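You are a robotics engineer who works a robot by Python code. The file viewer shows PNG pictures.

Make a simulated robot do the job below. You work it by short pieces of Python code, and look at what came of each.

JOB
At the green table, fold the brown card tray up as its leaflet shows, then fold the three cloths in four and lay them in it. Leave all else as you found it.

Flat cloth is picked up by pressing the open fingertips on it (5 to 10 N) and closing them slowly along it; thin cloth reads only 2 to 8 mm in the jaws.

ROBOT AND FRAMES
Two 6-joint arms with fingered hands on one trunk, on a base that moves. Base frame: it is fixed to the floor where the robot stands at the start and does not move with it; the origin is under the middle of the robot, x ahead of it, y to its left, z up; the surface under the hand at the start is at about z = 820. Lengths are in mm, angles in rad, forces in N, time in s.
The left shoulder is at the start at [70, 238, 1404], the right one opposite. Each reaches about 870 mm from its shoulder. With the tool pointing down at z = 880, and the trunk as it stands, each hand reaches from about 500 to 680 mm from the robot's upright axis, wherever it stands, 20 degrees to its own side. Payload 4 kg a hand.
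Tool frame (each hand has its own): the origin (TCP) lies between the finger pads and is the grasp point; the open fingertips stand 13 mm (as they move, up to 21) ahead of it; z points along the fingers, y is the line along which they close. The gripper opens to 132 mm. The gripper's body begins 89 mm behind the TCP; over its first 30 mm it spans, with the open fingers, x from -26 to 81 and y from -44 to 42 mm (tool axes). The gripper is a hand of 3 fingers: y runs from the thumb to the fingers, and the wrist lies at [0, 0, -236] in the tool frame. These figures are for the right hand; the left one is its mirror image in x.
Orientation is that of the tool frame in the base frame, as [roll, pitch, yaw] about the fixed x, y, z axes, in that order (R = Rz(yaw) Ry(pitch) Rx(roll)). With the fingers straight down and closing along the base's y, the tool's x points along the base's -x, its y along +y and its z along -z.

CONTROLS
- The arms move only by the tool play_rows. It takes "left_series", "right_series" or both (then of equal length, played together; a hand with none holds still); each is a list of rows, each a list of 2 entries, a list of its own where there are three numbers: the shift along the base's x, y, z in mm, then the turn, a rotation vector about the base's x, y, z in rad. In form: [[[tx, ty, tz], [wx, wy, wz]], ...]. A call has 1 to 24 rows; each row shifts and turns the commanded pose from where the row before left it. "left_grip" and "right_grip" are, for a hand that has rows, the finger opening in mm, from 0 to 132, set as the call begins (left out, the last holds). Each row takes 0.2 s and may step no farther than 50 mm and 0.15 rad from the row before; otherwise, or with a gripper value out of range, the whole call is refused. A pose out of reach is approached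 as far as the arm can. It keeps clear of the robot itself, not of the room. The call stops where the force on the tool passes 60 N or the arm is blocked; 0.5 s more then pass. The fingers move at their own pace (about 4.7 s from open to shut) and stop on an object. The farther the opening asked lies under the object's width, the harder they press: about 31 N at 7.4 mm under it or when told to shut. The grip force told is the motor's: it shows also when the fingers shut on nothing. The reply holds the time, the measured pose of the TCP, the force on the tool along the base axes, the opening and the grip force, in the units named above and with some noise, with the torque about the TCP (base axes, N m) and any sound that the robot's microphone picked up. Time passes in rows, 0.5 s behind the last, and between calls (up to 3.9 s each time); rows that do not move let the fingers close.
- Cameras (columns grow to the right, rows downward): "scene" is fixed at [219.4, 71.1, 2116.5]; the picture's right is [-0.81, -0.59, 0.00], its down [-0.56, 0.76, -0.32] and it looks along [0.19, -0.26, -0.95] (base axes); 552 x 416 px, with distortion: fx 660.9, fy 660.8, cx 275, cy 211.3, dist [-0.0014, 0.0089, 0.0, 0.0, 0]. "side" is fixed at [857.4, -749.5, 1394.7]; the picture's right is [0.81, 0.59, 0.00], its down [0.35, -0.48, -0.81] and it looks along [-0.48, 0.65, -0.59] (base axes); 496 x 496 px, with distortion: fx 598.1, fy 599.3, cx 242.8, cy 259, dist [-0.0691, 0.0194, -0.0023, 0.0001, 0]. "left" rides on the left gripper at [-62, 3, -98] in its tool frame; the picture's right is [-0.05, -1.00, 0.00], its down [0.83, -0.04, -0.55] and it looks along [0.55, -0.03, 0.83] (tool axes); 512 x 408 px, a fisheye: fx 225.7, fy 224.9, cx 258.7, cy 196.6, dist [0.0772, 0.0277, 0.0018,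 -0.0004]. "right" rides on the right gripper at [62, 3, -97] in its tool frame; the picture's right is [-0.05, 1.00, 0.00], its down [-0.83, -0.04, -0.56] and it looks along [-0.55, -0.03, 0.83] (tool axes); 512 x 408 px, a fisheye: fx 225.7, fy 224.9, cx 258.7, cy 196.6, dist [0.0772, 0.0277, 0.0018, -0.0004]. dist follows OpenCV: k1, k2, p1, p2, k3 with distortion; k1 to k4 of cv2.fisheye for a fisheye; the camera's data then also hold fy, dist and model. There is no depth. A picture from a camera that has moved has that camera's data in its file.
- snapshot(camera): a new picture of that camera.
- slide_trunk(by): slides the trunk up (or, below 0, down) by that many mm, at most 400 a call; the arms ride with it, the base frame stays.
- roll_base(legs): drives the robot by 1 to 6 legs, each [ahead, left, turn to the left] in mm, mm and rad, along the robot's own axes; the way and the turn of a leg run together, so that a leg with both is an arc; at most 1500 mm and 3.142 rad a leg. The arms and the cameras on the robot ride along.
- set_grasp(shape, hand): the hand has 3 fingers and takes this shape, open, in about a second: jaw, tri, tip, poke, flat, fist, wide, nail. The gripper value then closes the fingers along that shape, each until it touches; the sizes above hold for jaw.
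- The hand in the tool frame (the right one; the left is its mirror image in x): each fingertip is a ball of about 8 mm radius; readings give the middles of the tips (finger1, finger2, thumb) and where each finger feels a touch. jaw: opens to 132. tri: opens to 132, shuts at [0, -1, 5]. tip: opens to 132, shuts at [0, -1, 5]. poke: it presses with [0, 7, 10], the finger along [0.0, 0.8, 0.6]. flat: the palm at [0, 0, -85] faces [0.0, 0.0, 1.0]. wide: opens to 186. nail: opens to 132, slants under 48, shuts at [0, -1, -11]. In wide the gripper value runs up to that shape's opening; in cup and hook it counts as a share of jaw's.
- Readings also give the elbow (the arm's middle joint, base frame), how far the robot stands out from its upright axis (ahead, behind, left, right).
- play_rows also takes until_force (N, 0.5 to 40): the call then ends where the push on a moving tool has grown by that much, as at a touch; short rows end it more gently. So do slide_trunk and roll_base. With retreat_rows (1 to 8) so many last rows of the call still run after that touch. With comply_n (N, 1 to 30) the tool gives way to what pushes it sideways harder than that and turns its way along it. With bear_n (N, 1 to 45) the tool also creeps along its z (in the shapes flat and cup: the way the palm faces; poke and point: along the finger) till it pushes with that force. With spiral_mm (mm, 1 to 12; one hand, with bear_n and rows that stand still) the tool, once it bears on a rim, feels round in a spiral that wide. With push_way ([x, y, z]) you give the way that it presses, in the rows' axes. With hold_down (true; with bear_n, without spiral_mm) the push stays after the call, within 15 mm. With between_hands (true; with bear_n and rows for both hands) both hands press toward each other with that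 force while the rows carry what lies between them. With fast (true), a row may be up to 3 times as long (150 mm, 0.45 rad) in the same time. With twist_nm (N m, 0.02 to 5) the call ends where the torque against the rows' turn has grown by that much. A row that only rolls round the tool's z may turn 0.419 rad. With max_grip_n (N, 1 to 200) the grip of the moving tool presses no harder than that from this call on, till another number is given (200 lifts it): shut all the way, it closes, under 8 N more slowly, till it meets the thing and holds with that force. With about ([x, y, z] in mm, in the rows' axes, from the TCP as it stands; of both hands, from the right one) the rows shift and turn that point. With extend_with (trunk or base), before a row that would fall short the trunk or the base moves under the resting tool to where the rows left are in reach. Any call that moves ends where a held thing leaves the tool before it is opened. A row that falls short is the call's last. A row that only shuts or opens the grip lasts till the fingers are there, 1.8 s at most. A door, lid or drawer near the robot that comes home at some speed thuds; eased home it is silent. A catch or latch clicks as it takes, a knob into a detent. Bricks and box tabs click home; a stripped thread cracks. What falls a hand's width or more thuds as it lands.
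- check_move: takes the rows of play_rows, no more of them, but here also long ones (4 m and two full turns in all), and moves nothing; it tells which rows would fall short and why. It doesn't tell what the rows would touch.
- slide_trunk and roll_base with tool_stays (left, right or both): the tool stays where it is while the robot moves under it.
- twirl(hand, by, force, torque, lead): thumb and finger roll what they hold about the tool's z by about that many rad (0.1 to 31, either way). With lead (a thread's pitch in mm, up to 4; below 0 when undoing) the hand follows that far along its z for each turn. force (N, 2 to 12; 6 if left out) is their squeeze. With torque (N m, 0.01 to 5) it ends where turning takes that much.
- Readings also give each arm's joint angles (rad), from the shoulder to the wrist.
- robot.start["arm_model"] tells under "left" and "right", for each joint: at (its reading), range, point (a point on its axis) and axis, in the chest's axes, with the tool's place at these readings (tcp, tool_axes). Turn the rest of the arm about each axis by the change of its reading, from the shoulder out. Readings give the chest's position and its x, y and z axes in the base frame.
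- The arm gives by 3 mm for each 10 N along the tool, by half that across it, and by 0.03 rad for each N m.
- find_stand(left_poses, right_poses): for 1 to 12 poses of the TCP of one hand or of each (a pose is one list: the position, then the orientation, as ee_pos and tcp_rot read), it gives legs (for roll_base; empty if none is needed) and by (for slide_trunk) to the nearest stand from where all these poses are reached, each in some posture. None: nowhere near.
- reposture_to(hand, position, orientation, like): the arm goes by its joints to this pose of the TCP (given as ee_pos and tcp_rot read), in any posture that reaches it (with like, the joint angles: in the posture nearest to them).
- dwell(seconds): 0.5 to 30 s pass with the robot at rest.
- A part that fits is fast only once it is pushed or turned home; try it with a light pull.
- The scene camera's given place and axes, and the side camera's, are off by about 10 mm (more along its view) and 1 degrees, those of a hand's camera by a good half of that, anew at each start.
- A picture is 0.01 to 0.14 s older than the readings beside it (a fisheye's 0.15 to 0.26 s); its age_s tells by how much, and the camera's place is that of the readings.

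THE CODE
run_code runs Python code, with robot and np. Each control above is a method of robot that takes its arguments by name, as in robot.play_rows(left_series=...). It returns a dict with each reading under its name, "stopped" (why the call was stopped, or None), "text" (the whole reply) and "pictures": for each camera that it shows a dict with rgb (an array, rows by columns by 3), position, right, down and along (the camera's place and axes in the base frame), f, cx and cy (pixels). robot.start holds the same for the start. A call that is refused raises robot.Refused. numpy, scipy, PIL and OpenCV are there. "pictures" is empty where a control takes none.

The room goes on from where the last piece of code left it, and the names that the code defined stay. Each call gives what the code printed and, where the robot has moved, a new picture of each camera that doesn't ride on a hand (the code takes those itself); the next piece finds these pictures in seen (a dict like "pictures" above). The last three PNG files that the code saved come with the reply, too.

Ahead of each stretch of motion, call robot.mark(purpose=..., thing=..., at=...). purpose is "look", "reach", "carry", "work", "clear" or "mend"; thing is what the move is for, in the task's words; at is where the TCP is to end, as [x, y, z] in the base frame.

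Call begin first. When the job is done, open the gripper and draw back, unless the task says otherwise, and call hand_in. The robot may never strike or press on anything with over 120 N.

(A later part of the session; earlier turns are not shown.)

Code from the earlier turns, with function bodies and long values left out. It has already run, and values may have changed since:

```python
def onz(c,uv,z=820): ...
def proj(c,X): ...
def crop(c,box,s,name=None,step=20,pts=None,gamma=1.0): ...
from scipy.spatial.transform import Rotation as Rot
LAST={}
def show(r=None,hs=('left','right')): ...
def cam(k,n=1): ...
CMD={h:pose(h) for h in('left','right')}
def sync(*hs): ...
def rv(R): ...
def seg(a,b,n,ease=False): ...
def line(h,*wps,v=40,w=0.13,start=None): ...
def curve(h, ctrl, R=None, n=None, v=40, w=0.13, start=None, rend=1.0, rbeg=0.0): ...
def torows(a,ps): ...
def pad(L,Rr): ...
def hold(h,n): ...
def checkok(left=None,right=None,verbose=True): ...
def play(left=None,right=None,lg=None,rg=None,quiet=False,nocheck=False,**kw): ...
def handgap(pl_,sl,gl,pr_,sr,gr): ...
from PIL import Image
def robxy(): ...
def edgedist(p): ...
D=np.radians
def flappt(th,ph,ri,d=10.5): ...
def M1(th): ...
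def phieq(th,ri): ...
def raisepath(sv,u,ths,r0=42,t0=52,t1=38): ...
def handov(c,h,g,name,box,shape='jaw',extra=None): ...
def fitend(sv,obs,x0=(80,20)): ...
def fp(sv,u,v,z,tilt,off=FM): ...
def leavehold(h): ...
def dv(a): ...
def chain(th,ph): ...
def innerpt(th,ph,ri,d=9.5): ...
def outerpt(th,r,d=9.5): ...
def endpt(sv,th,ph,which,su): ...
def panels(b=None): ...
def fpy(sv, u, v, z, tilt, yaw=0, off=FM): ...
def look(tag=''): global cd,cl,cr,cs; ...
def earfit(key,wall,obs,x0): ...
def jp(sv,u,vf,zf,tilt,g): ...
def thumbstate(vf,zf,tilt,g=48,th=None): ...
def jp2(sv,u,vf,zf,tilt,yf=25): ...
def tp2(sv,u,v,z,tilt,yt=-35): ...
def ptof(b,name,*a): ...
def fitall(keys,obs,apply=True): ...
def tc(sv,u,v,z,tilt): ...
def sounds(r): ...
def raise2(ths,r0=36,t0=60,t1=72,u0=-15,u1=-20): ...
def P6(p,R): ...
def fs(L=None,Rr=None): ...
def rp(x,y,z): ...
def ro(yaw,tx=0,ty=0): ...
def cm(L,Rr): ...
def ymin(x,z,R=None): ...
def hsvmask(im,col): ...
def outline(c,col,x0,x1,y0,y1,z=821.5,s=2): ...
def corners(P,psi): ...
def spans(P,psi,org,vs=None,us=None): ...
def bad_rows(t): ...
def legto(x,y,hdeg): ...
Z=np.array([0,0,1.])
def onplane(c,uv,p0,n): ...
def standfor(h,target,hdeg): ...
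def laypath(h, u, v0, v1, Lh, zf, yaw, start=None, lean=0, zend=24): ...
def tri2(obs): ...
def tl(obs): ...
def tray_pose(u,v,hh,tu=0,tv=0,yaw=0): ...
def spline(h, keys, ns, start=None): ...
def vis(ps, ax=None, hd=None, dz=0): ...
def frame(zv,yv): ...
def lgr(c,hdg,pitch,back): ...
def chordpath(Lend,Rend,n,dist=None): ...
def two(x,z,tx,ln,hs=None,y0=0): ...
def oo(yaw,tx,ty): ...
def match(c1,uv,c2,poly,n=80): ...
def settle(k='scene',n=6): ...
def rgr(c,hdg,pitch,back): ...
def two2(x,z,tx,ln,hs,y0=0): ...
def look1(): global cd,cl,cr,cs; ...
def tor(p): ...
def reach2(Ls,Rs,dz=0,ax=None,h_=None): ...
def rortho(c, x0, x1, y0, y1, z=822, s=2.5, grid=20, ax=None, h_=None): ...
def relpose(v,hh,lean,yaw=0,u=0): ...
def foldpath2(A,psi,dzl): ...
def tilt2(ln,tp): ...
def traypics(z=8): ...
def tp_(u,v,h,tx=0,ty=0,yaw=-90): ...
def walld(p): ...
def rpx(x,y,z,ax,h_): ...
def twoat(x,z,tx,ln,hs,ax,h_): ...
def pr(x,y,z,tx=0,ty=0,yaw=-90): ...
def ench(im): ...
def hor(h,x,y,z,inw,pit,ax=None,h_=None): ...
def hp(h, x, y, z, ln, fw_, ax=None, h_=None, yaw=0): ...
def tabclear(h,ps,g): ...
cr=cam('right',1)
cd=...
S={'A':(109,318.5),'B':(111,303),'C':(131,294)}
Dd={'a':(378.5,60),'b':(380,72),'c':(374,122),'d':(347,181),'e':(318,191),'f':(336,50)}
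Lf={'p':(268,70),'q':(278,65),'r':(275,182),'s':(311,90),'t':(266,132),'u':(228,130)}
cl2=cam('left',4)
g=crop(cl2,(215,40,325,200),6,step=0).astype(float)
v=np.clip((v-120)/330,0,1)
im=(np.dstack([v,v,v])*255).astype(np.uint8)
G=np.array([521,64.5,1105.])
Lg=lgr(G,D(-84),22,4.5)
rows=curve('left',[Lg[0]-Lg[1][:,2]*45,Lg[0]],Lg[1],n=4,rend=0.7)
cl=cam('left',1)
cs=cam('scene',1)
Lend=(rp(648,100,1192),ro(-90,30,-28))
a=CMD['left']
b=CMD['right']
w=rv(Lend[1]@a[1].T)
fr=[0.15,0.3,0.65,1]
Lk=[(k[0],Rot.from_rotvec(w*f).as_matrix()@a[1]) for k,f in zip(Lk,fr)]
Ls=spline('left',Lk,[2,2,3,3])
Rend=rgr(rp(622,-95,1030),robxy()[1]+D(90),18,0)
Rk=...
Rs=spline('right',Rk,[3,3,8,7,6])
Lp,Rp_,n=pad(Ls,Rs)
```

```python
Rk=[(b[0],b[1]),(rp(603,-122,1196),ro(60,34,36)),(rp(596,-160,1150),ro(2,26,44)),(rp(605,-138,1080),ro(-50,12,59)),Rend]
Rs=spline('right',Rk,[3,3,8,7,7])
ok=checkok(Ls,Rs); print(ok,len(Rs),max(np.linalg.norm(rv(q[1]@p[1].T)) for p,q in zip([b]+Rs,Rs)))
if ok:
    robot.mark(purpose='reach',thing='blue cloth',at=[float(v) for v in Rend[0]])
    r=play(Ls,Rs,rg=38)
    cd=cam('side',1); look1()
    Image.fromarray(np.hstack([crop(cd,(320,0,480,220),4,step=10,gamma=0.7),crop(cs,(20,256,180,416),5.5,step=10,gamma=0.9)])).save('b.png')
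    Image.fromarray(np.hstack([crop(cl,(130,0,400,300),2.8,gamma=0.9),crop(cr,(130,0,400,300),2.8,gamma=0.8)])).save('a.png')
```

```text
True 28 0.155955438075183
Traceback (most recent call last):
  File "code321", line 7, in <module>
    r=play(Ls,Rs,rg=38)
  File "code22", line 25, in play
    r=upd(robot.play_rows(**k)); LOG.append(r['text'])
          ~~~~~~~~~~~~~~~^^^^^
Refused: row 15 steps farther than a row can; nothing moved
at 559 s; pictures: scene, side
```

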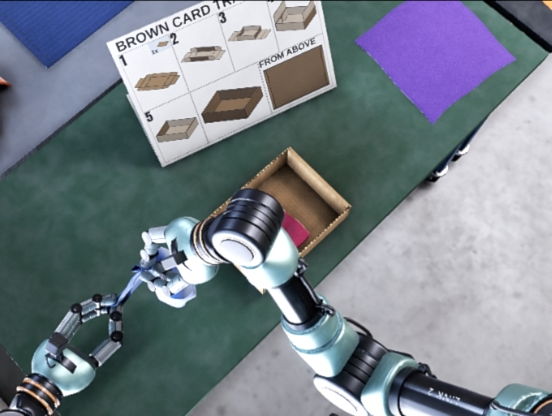

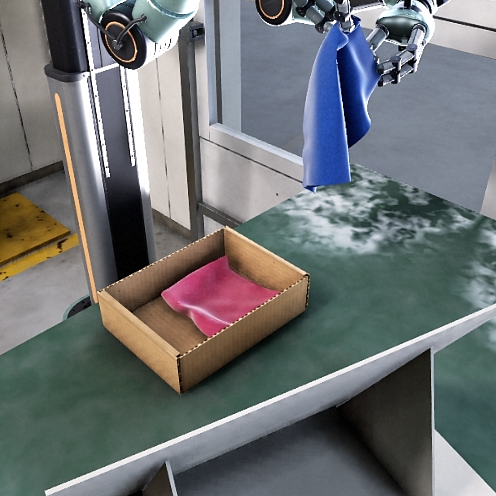

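```python
Rs=spline('right',Rk,[3,3,8,8,6])
print([round(np.linalg.norm(rv(q[1]@p[1].T)),3) for p,q in zip([b]+Rs,Rs)])
assert max(np.linalg.norm(rv(q[1]@p[1].T)) for p,q in zip([b]+Rs,Rs))<0.149
r=play(Ls,Rs,rg=38)
cd=cam('side',1); look1()
Image.fromarray(np.hstack([crop(cd,(320,0,480,220),4,step=10,gamma=0.7),crop(cs,(20,256,180,416),5.5,step=10,gamma=0.9)])).save('b.png')
Image.fromarray(np.hstack([crop(cl,(130,0,400,300),2.8,gamma=0.9),crop(cr,(130,0,400,300),2.8,gamma=0.8)])).save('a.png')
```

```text
[np.float64(0.0), np.float64(0.0), np.float64(0.0), np.float64(0.108), np.float64(0.108), np.float64(0.108), np.float64(0.139), np.float64(0.139), np.float64(0.139), np.float64(0.139), np.float64(0.139), np.float64(0.139), np.float64(0.139), np.float64(0.139), np.float64(0.136), np.float64(0.136), np.float64(0.136), np.float64(0.136), np.float64(0.136), np.float64(0.136), np.float64(0.136), np.float64(0.136), np.float64(0.135), np.float64(0.135), np.float64(0.135), np.float64(0.135), np.float64(0.135), np.float64(0.135)]
t 566.5 stopped: None
  left [ 540.7  171.5 1191.7] [2.616 0.435 1.349] F [-0.4 -0.6 -0.2] T [ 0.04 -0.04  0.06] gap 0.0 14.9
  right [ 495.   -20.1 1030.7] [-3.138 -1.253  1.464] F [-0.8  0.   0. ] T [ 0.   -0.04 -0.14] gap 38.5 0.0
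  > left joints allow a turn about the tool's z of: [3.142, -2.618]
  > right joints allow a turn about the tool's z of: [2.967, -2.793]
at 567 s; pictures: scene, side, b.png, a.png
```

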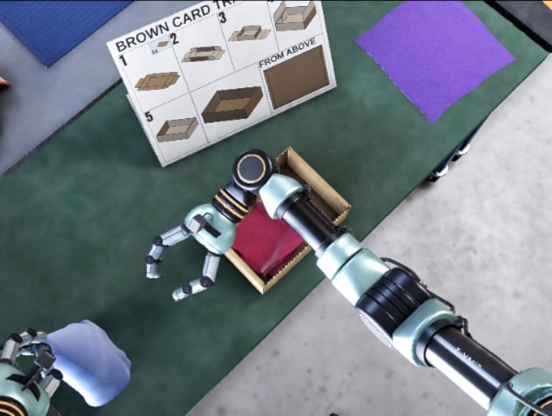

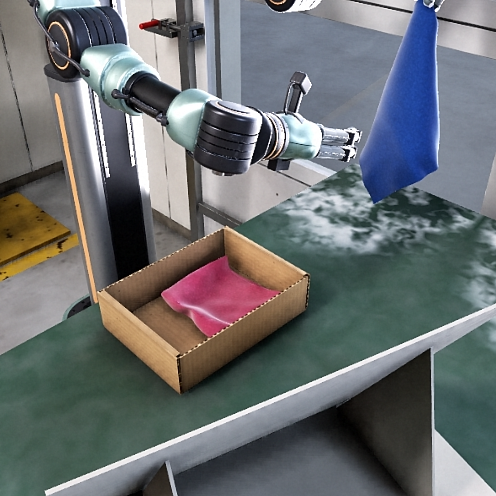

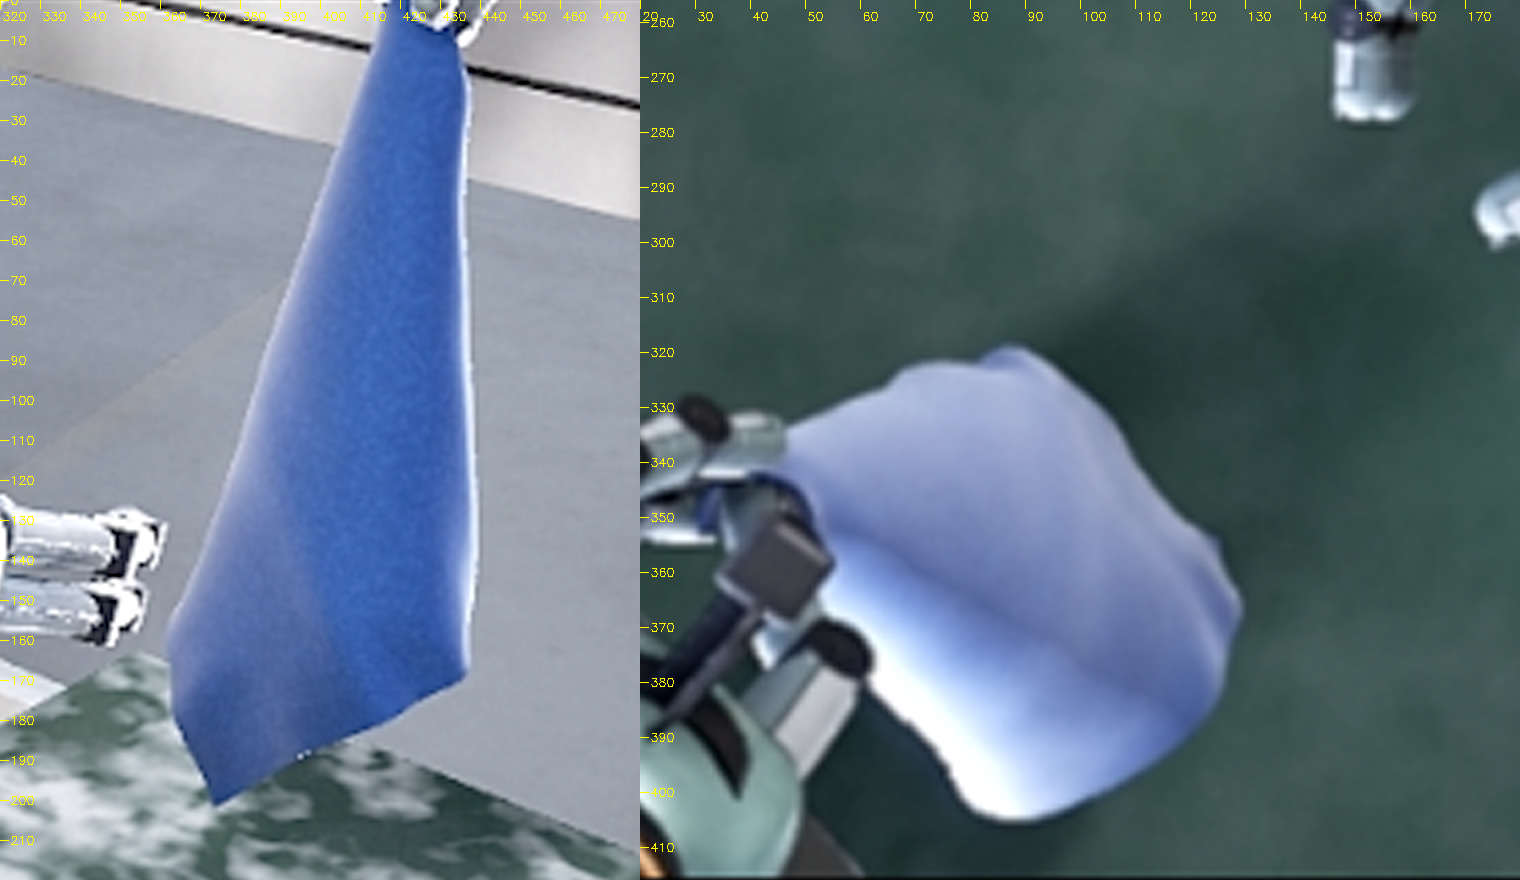

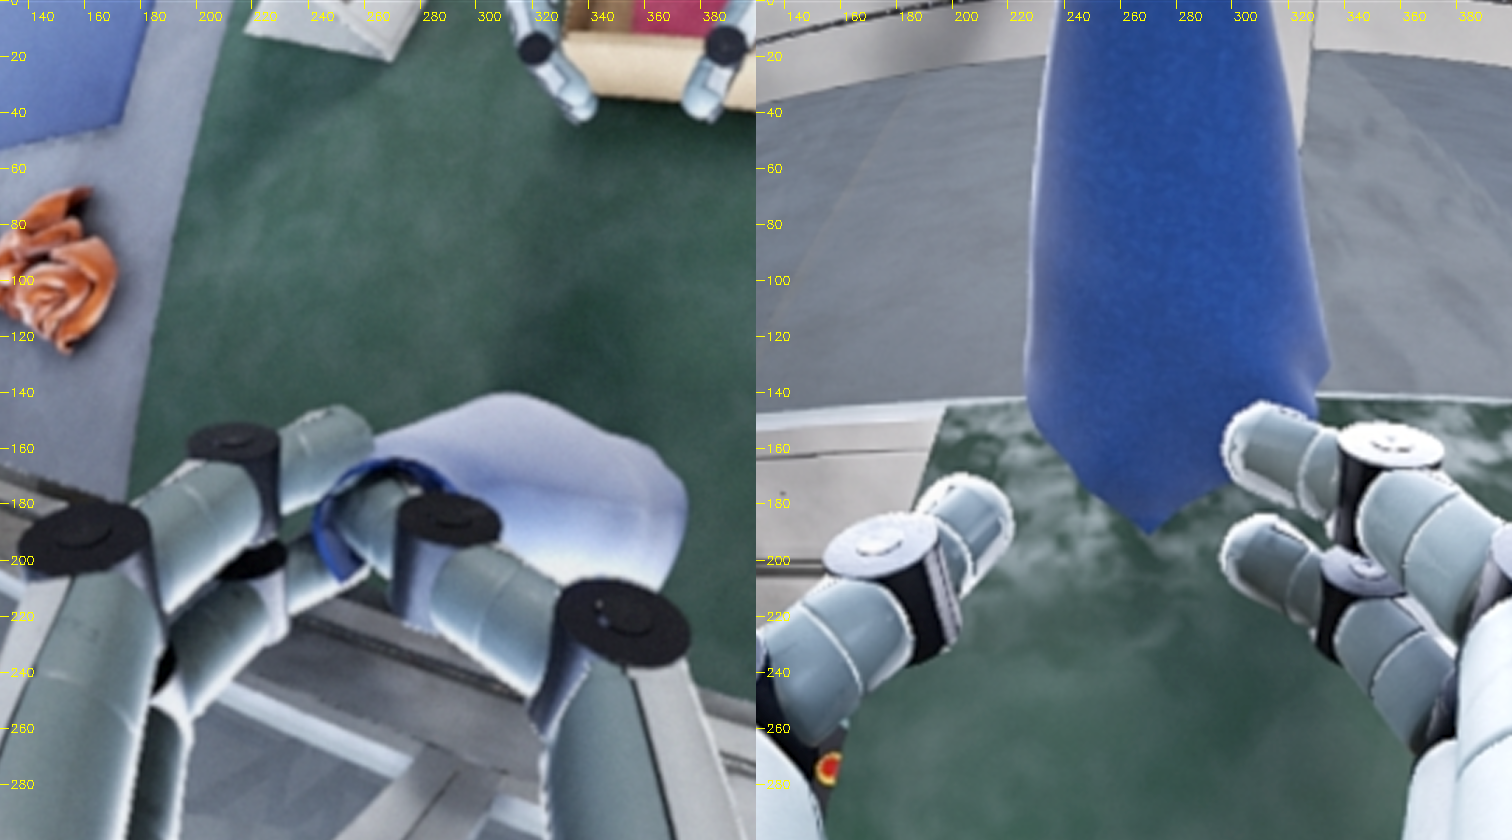

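```python
Lend=(rp(648,100,1192),ro(-5,28,-28))
Ls=seg(CMD['left'],Lend,11)
r=play(left=Ls)
cd=cam('side',1); cd=cam('side',1); look1()
Image.fromarray(np.hstack([crop(cd,(320,0,480,220),4,step=10,gamma=0.7),crop(cs,(20,256,180,416),5.5,step=10,gamma=0.9)])).save('b.png')
Image.fromarray(np.hstack([crop(cl,(130,0,400,300),2.8,gamma=0.9),crop(cr,(130,0,400,300),2.8,gamma=0.8)])).save('a.png')
```

```text
t 571.9 stopped: None
  left [ 540.7  172.1 1191.4] [-2.693  0.476  3.065] F [-0.3 -0.4 -0.1] T [ 0.06 -0.04  0.01] gap 0.0 15.1
  > left joints allow a turn about the tool's z of: [4.712, -1.222]
at 573 s; pictures: scene, side, b.png, a.png
```

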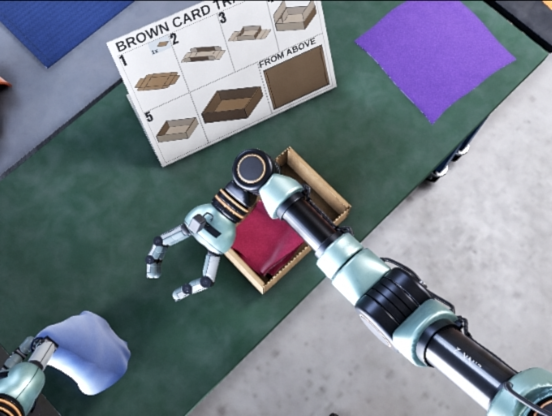

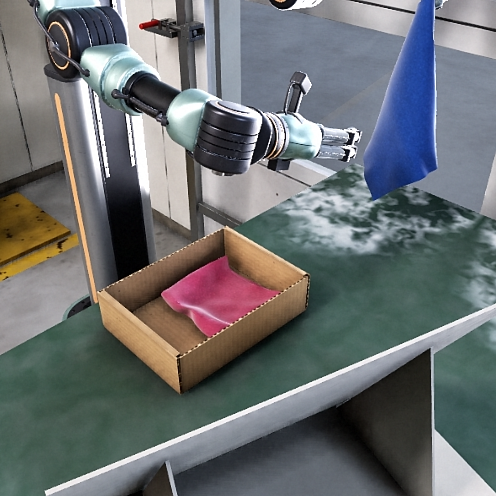

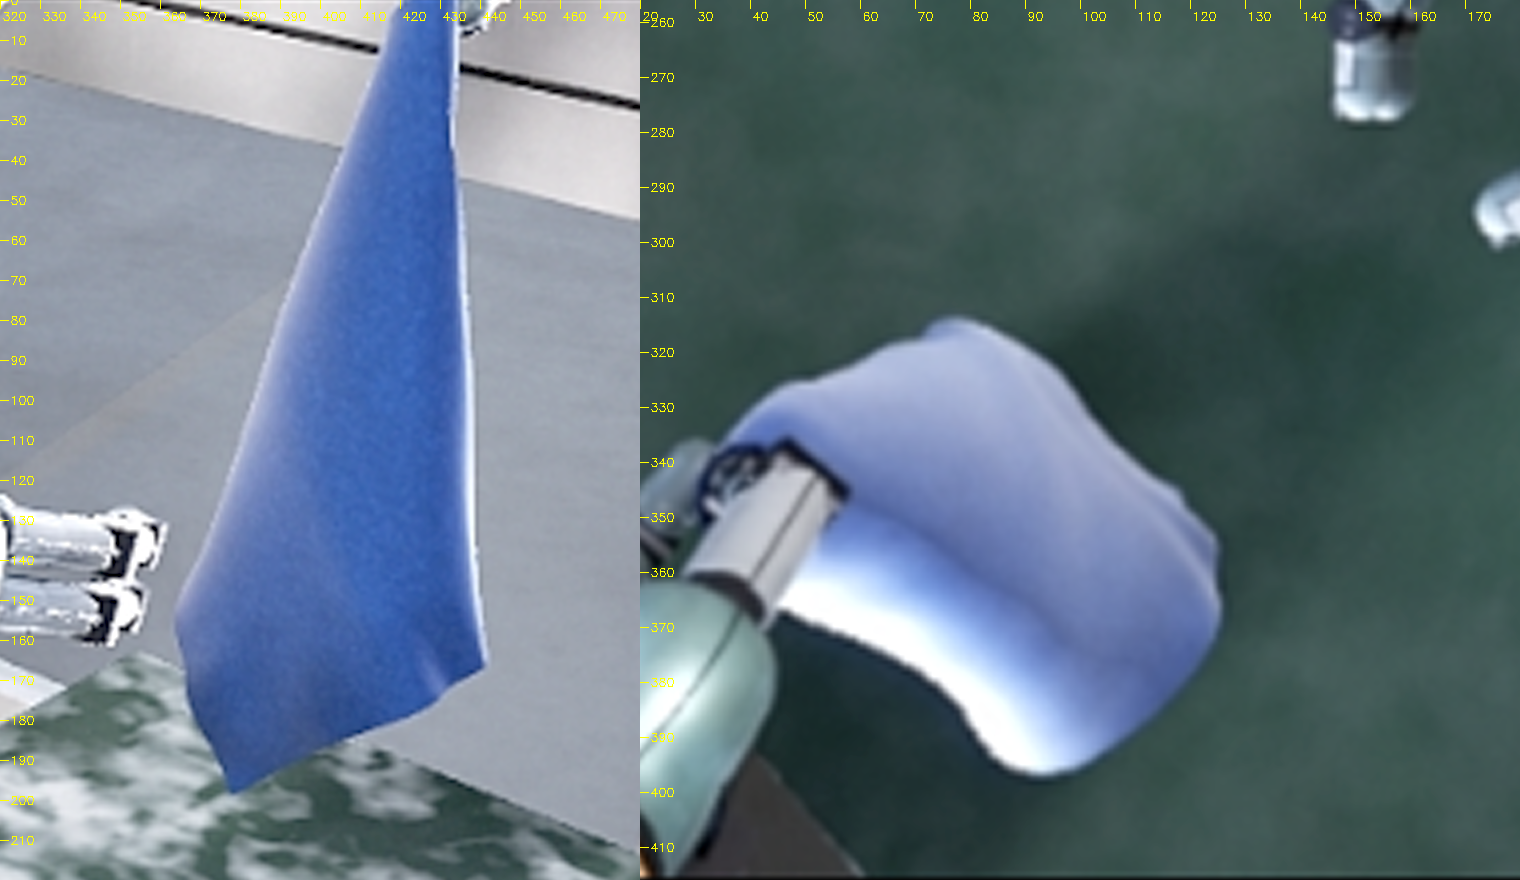

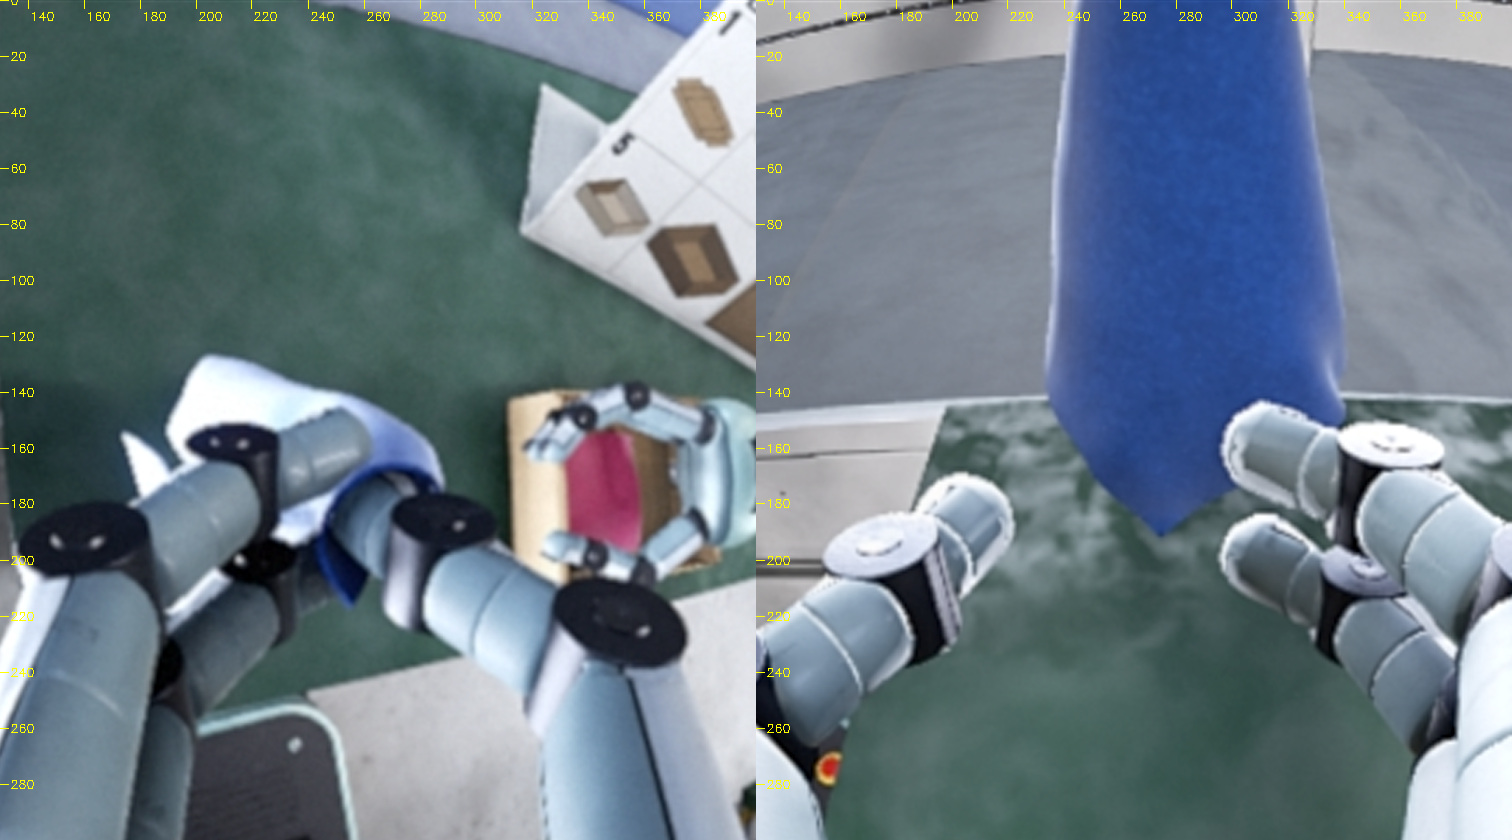

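```python
import inspect
show()
```

```text
t 571.9 stopped: None
  left [ 540.7  172.1 1191.4] [-2.693  0.476  3.065] F [-0.3 -0.4 -0.1] T [ 0.06 -0.04  0.01] gap 0.0 15.1
  right [ 494.9  -19.9 1030.7] [-3.138 -1.253  1.463] F [-0.8 -0.1  0. ] T [ 0.02 -0.04 -0.13] gap 38.5 0.2
  > left joints allow a turn about the tool's z of: [4.712, -1.222]
at 573 s; pictures: none, as the robot has not moved
```

```python
look()
a=crop(cs,(0,0,552,416),2,'/tmp/a.png',40)
b=crop(cd,(0,0,496,496),2,'/tmp/b.png',40)
Image.fromarray(np.hstack([crop(cl,(0,0,512,408),2,None,40,gamma=0.8),crop(cr,(0,0,512,408),2,None,40,gamma=0.8)])).save('/tmp/c.png')
```

```text
at 575 s; pictures: a.png, b.png
```

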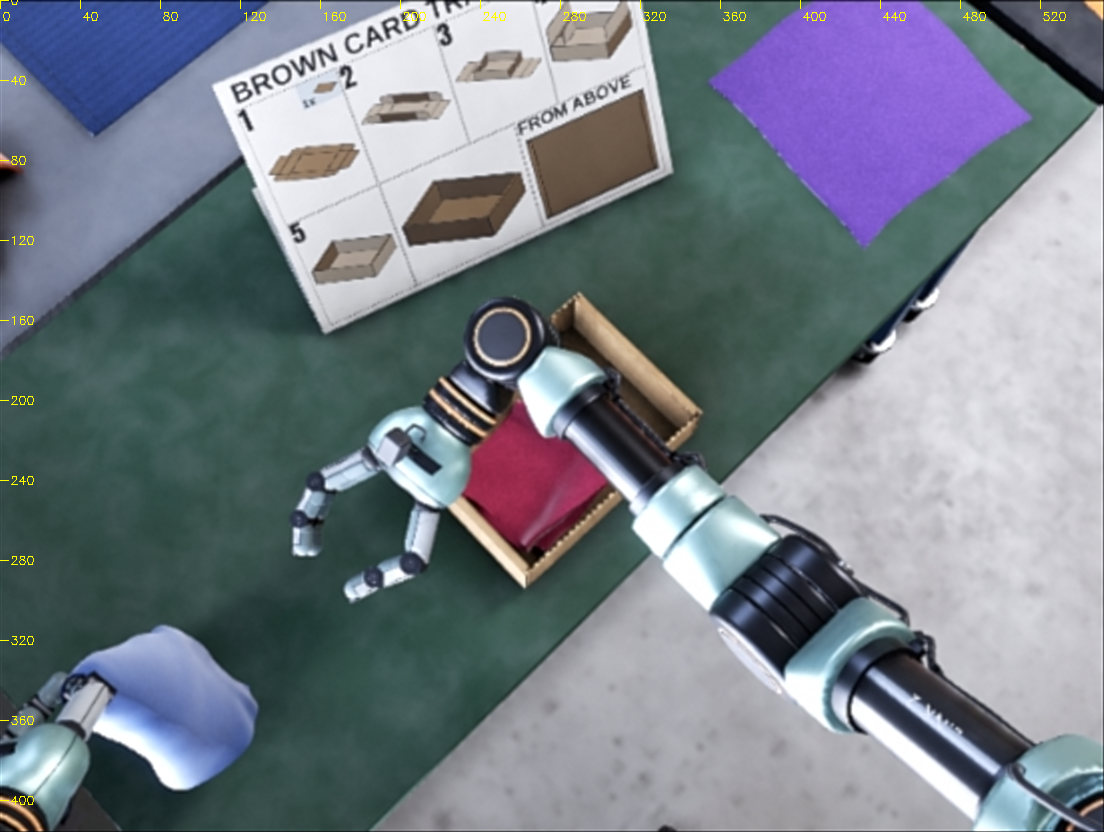

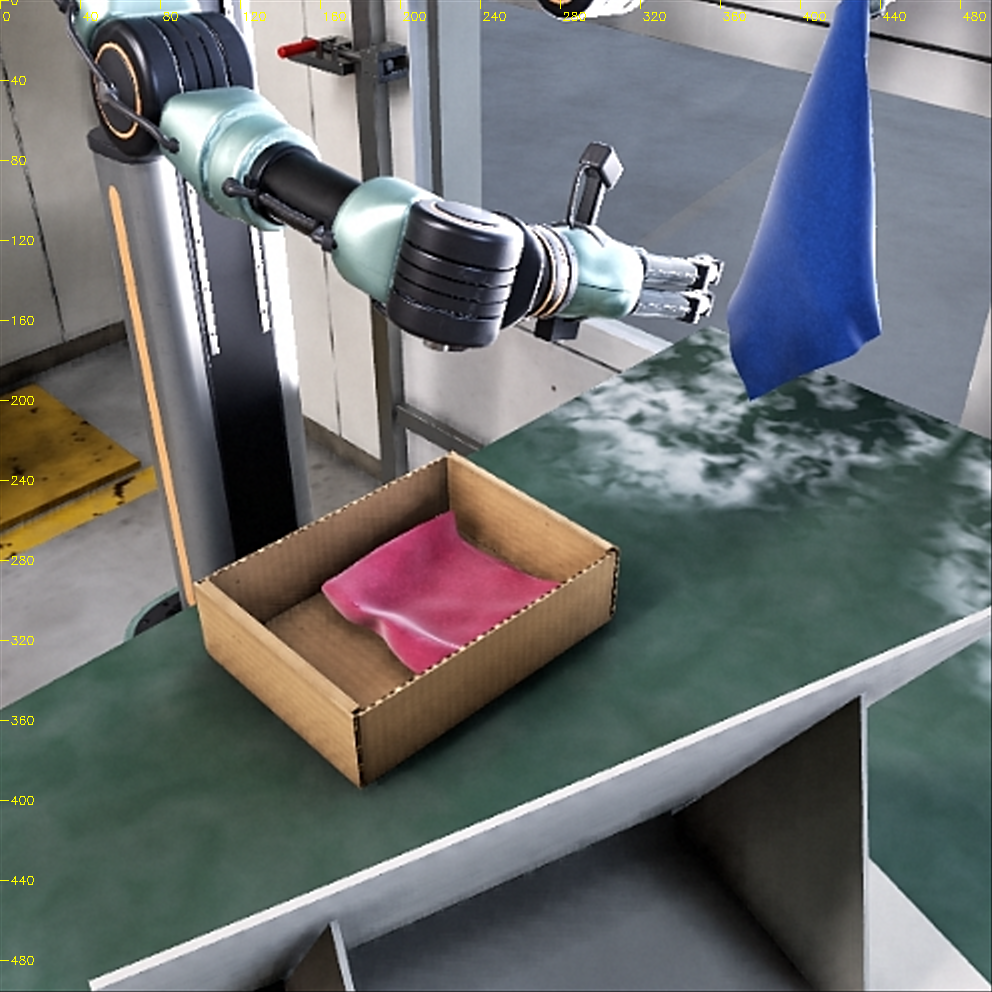

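```python
crop(cl,(0,0,512,408),2,'/tmp/a.png',40,gamma=0.8)
crop(cr,(0,0,512,408),2,'/tmp/b.png',40,gamma=0.8)
for c in (cl,cr): print(c['position'],c['along'],c['right'],c['down'])
```

```text
[ 557.982  218.994 1300.192] [-0.191 -0.375 -0.907] [-0.228 -0.882  0.412] [-0.955  0.285  0.083]
[ 491.34   -90.95  1116.297] [ 0.031  0.61  -0.791] [ 0.991 -0.124 -0.057] [-0.133 -0.782 -0.608]
at 575 s; pictures: a.png, b.png
```

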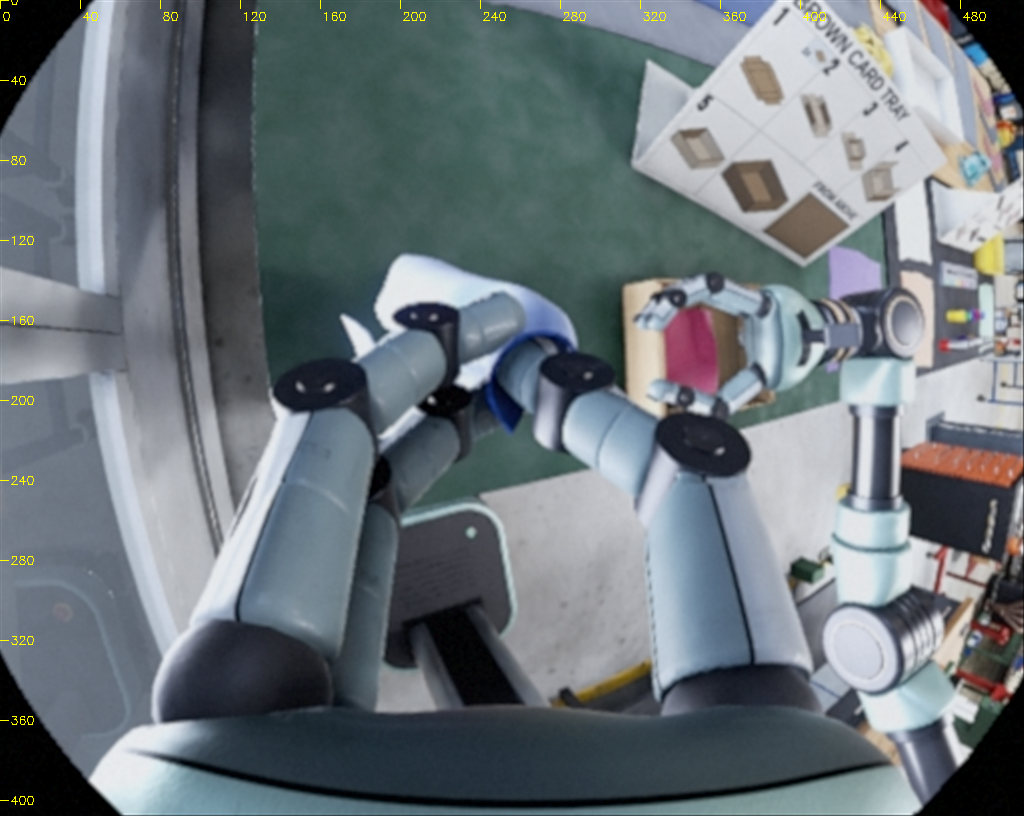

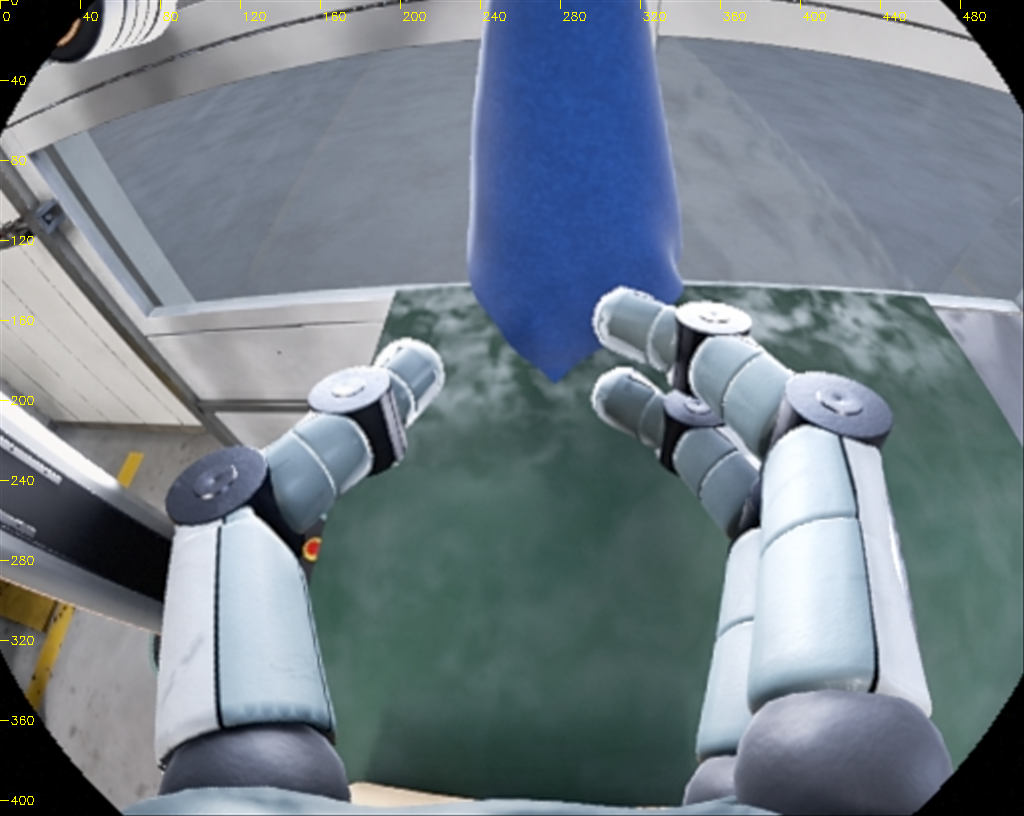

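```python
sync()
print('lowest',tri2([(cd,(375,199)),(cr,(277,191))]))
print('far side',tri2([(cd,(439,166)),(cr,(341,143))]))
print('robot frame', tor(CMD['left'][0]), tor(CMD['right'][0]), LAST.get('chest_position'), [k for k in LAST.keys()])
for (x,y,z,tx,ty) in [(660,90,1215,30,25),(660,90,1215,30,15),(660,130,1215,30,25),(680,130,1200,30,25),(700,130,1200,32,25),(660,130,1200,25,25),(660,130,1215,35,25),(700,130,1215,38,28)]:
    L=line('left',pr(x,y,z,tx,ty))
    print((x,y,z,tx,ty),len(L),bad_rows(cm(L,None))['left'])
```

```text
lowest (array([527., 101., 876.]), [array([-0.4,  0.2]), array([ 0.3, -0.5])])
far side (array([615., 119., 948.]), [array([-4.9,  6.1]), array([ 2.7, -9.3])])
robot frame [ 647.3  101.2 1191.4] [ 621.8  -94.5 1030.7] None ['stopped', 'text', 'time_s', 'left_ee_pos', 'left_tcp_rot', 'left_contact_force', 'left_ft_torque', 'left_finger_gap', 'left_finger_force', 'left_shape', 'left_fingertips', 'left_joint angles', 'left_elbow', 'right_ee_pos', 'right_tcp_rot', 'right_contact_force', 'right_ft_torque', 'right_finger_gap', 'right_finger_force', 'right_shape', 'right_fingertips', 'right_joint angles', 'right_elbow', 'trunk travel left (down, up)', 'robot x, y, heading', 'stands out', 'chest position', 'chest axes', 'arm_model', "left joints allow a turn about the tool's z of", "right joints allow a turn about the tool's z of", 'left_mean force', 'right_mean force', 'right_still pressing with', 'right_touch', 'left_touch', 'left hand out of reach, approached as far as the arm can', 'stopped in row 8 (left hand)', 'stopped in row 7 (left hand)', 'left_still pressing with', 'stopped in row 5 (left hand)', 'right hand out of reach, approached as far as the arm can', 'stopped in row 2 (right hand)', 'heard']
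(660, 90, 1215, 30, 25) 15 ([4, 5, 6, 7, 8, 12, 13, 14, 15], 'joint 5 at its end (1 is at the shoulder)')
(660, 90, 1215, 30, 15) 14 ([4, 5, 7, 11, 12, 13, 14], 'joint 5 at its end (1 is at the shoulder)')
(660, 130, 1215, 30, 25) 15 ([4, 5, 6, 7, 8, 9, 10, 15], 'joint 5 at its end (1 is at the shoulder)')
(680, 130, 1200, 30, 25) 15 ([4, 5, 7, 13, 14, 15], 'joint 5 at its end (1 is at the shoulder)')
(700, 130, 1200, 32, 25) 15 ([11, 12, 13, 14, 15], "the arm would meet the robot's body")
(660, 130, 1200, 25, 25) 15 ([4, 5, 6, 7, 8, 9, 10, 11, 12, 14], 'joint 5 at its end (1 is at the shoulder)')
(660, 130, 1215, 35, 25) 15 ([4, 5, 6, 7, 12, 13, 14, 15], 'joint 5 at its end (1 is at the shoulder)')
(700, 130, 1215, 38, 28) 15 ([10, 11, 12, 13, 14, 15], "the arm would meet the robot's body")
at 575 s; pictures: scene, side
```

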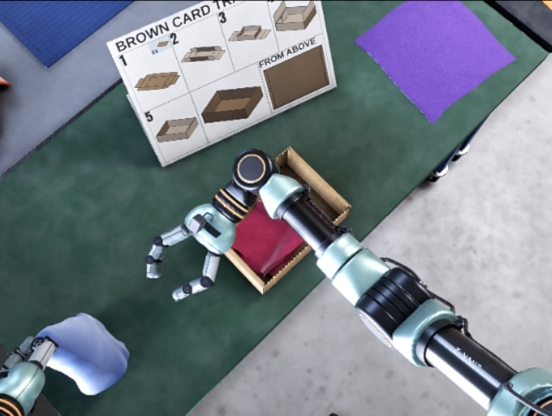

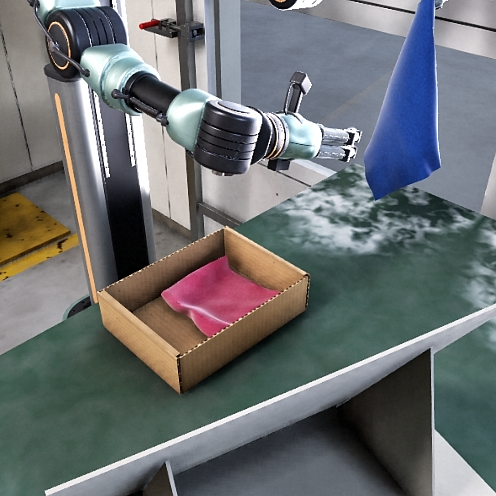

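```python
print(LAST['trunk travel left (down, up)'],LAST['chest position'],LAST['left_elbow'],LAST['left_joint angles'],walld(LAST['left_elbow']))
for dz in (0,120):
  for (x,y,z) in [(680,130,1200),(680,200,1200),(720,200,1200),(720,130,1200),(760,160,1200)]:
    out=[]
    for (tx,ty) in [(30,0),(30,12),(30,25),(42,0),(42,15),(42,30)]:
        L=line('left',pr(x,y,z,tx,ty))
        b=reach2(L,None,dz)['left']
        out.append('%d/%d:%s'%(tx,ty,'ok' if not b[0] else str(b[0])+b[1][:12]))
    print(dz,(x,y,z),out)
```

```text
[-812.0, 128.0] [-107.5, 137.3, 1366.3] [222.0, 306.0, 1161.0] [0.778, -0.115, 0.0, 1.663, 0.347, -1.918, 1.754] 277.236
0 (680, 130, 1200) ['30/0:ok', '30/12:[12, 13, 14]the arm woul', '30/25:[4, 5, 7, 13, 14, 15]joint 5 at i', '42/0:[11, 12, 13, 14]the arm woul', '42/15:[8, 9, 10, 11, 12, 13, 14]the arm woul', '42/30:[8, 9, 10, 11, 12, 13, 14, 15]the arm woul']
0 (680, 200, 1200) ['30/0:ok', '30/12:[5, 7]joint 5 at i', '30/25:[4, 5, 6, 7, 8, 10]joint 5 at i', '42/0:ok', '42/15:ok', '42/30:[5, 12, 13, 14, 15]joint 5 at i']
0 (720, 200, 1200) ['30/0:ok', '30/12:ok', '30/25:ok', '42/0:ok', '42/15:ok', '42/30:[14, 15]the arm woul']
0 (720, 130, 1200) ['30/0:ok', '30/12:ok', '30/25:[13, 14, 15]the arm woul', '42/0:ok', '42/15:[10, 11, 12, 13, 14]the arm woul', '42/30:[9, 10, 11, 12, 13, 14, 15]the arm woul']
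0 (760, 160, 1200) ['30/0:ok', '30/12:ok', '30/25:ok', '42/0:ok', '42/15:ok', '42/30:[14, 15]the arm woul']
120 (680, 130, 1200) ['30/0:[12, 13]the arm woul', '30/12:[10, 11, 12, 13, 14]the arm woul', '30/25:[9, 10, 11, 12, 13, 14, 15]the arm woul', '42/0:[8, 9, 10, 11, 12, 13, 14]the arm woul', '42/15:[7, 8, 9, 10, 11, 12, 13, 14]the arm woul', '42/30:[6, 7, 8, 9, 10, 11, 12, 13, 14, 15]the arm woul']
120 (680, 200, 1200) ['30/0:ok', '30/12:ok', '30/25:[13, 14, 15]the arm woul', '42/0:ok', '42/15:[11, 12, 13, 14]the arm woul', '42/30:[9, 10, 11, 12, 13, 14, 15]the arm woul']
120 (720, 200, 1200) ['30/0:ok', '30/12:ok', '30/25:ok', '42/0:ok', '42/15:ok', '42/30:[11, 12, 13, 14, 15]the arm woul']
120 (720, 130, 1200) ['30/0:ok', '30/12:[13, 14]the arm woul', '30/25:[11, 12, 13, 14, 15]the arm woul', '42/0:[11, 12, 13, 14]the arm woul', '42/15:[8, 9, 10, 11, 12, 13, 14]the arm woul', '42/30:[7, 8, 9, 10, 11, 12, 13, 14, 15]the arm woul']
120 (760, 160, 1200) ['30/0:ok', '30/12:ok', '30/25:ok', '42/0:ok', '42/15:ok', '42/30:[12, 13, 14, 15]the arm woul']
at 575 s; pictures: scene, side
```

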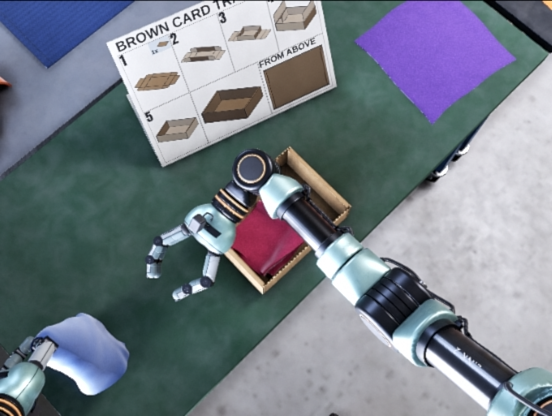

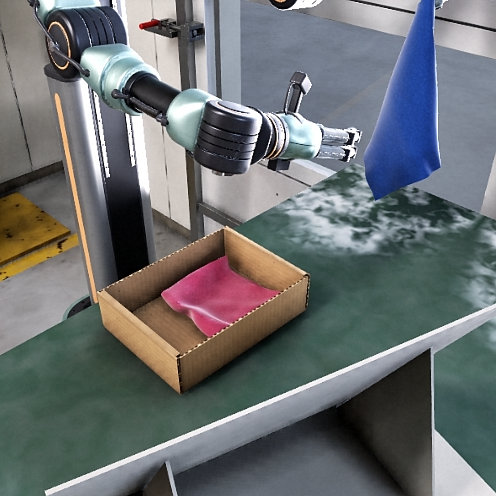

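```python
hd=robxy()[1]
Lt=pr(752,150,1212,32,22)
Rt=rgr(rp(615,5,995),hd+D(35),4,0)
n=18
L=seg(CMD['left'],Lt,n,ease=True); Rr=seg(CMD['right'],Rt,n,ease=True)
rows=torows(CMD['left'],L); print(max(np.linalg.norm(r[1]) for r in rows),max(np.linalg.norm(r[0]) for r in rows))
print(cm(L,Rr))
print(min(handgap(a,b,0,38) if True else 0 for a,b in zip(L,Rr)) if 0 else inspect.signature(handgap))
```

```text
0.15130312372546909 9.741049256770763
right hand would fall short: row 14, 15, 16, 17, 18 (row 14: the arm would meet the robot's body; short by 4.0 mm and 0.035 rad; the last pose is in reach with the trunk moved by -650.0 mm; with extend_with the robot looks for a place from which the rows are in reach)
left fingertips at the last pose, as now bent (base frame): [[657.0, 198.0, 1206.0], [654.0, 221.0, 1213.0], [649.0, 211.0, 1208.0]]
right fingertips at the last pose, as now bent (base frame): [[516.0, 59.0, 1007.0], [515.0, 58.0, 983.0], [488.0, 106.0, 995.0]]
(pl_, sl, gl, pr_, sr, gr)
at 575 s; pictures: scene, side
```

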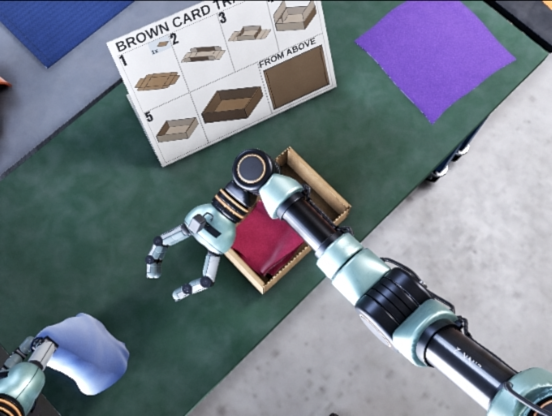

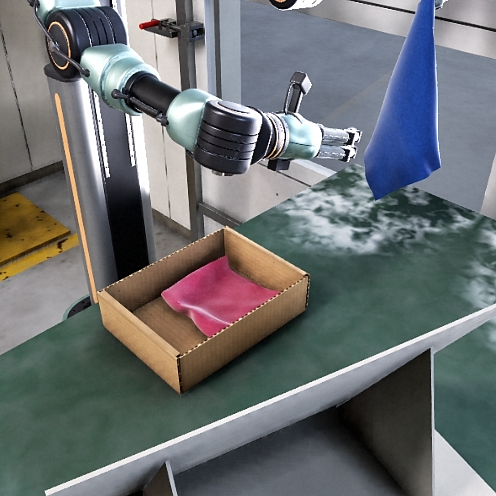

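```python
for (x,y,z) in [(640,0,995),(660,-20,995),(680,-20,995),(740,80,970),(760,60,970),(720,110,970)]:
    out=[]
    for hg in (0,15,30,45,60):
        Rr=line('right',rgr(rp(x,y,z),hd+D(hg),4,0))
        b=bad_rows(cm(None,Rr))['right']
        out.append('%d:%s'%(hg,'ok' if not b[0] else str(b[0][0])+'/'+str(len(Rr))+b[1][:12]))
    print((x,y,z),out)
```

```text
(640, 0, 995) ['0:8/13the arm woul', '15:8/11the arm woul', '30:8/9the arm woul', '45:ok', '60:ok']
(660, -20, 995) ['0:9/13the arm woul', '15:9/11the arm woul', '30:9/9the arm woul', '45:ok', '60:ok']
(680, -20, 995) ['0:9/13the arm woul', '15:9/11the arm woul', '30:9/9the arm woul', '45:ok', '60:ok']
(740, 80, 970) ['0:7/13the arm woul', '15:7/11the arm woul', '30:7/9the arm woul', '45:7/7the arm is s', '60:4/6the arm is s']
(760, 60, 970) ['0:8/13the arm woul', '15:8/11the arm woul', '30:9/9the arm woul', '45:7/7the arm is s', '60:3/6the arm is s']
(720, 110, 970) ['0:7/13the arm woul', '15:7/11the arm woul', '30:6/9the arm woul', '45:7/7the arm woul', '60:5/6joint 3 at i']
at 575 s; pictures: scene, side
```

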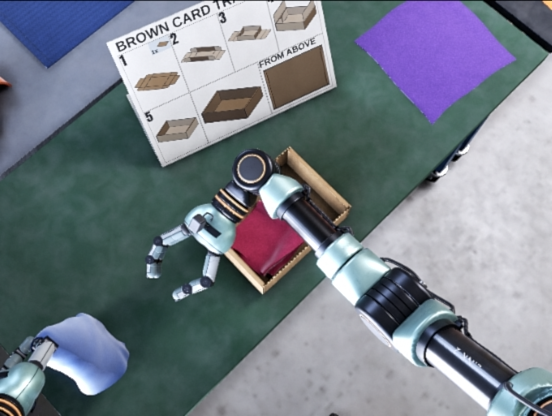

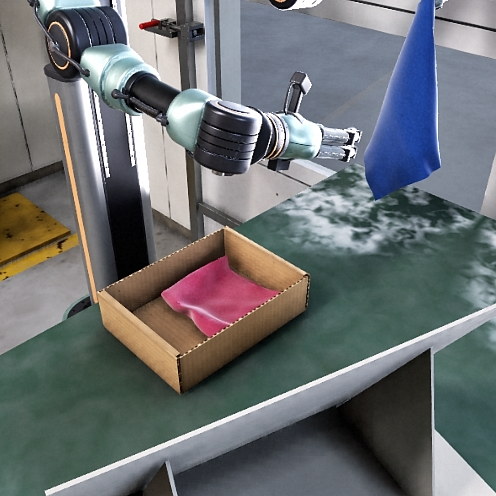

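```python
a=crop(cl,(100,110,300,290),5,None,20,gamma=0.7)
b=crop(cs,(0,290,150,416),6,None,20,gamma=0.9)
Image.fromarray(a).save('/tmp/a.png'); Image.fromarray(b).save('/tmp/b.png')
for uv in [(82,313),(128,355),(90,395),(40,335)]:
    print(uv,[tor(onz(cs,[uv],z)[0]) for z in (880,950)])
for uv in [(172,157),(203,128),(188,155),(288,172),(125,245)]:
    print('L',uv,[tor(onz(cl,[uv],z)[0]) for z in (880,950)])
```

```text
(82, 313) [array([736.4,  49.1, 880. ]), array([714. ,  44.7, 950. ])]
(128, 355) [array([616.3,  45.3, 880. ]), array([600.6,  41. , 950. ])]
(90, 395) [array([615.9, 140.9, 880. ]), array([600.2, 131.2, 950. ])]
(40, 335) [array([763.9, 129.4, 880. ]), array([739.9, 120.4, 950. ])]
L (172, 157) [array([692. , 124.9, 880. ]), array([686.6, 129. , 950. ])]
L (203, 128) [array([738.3,  60.8, 880. ]), array([725.2,  75.6, 950. ])]
L (188, 155) [array([691.5,  95.6, 880. ]), array([686.2, 104.6, 950. ])]
L (288, 172) [array([ 630.3, -109. ,  880. ]), array([635.1, -65.9, 950. ])]
L (125, 245) [array([552.1, 237.9, 880. ]), array([570. , 223.2, 950. ])]
at 575 s; pictures: a.png, b.png
```

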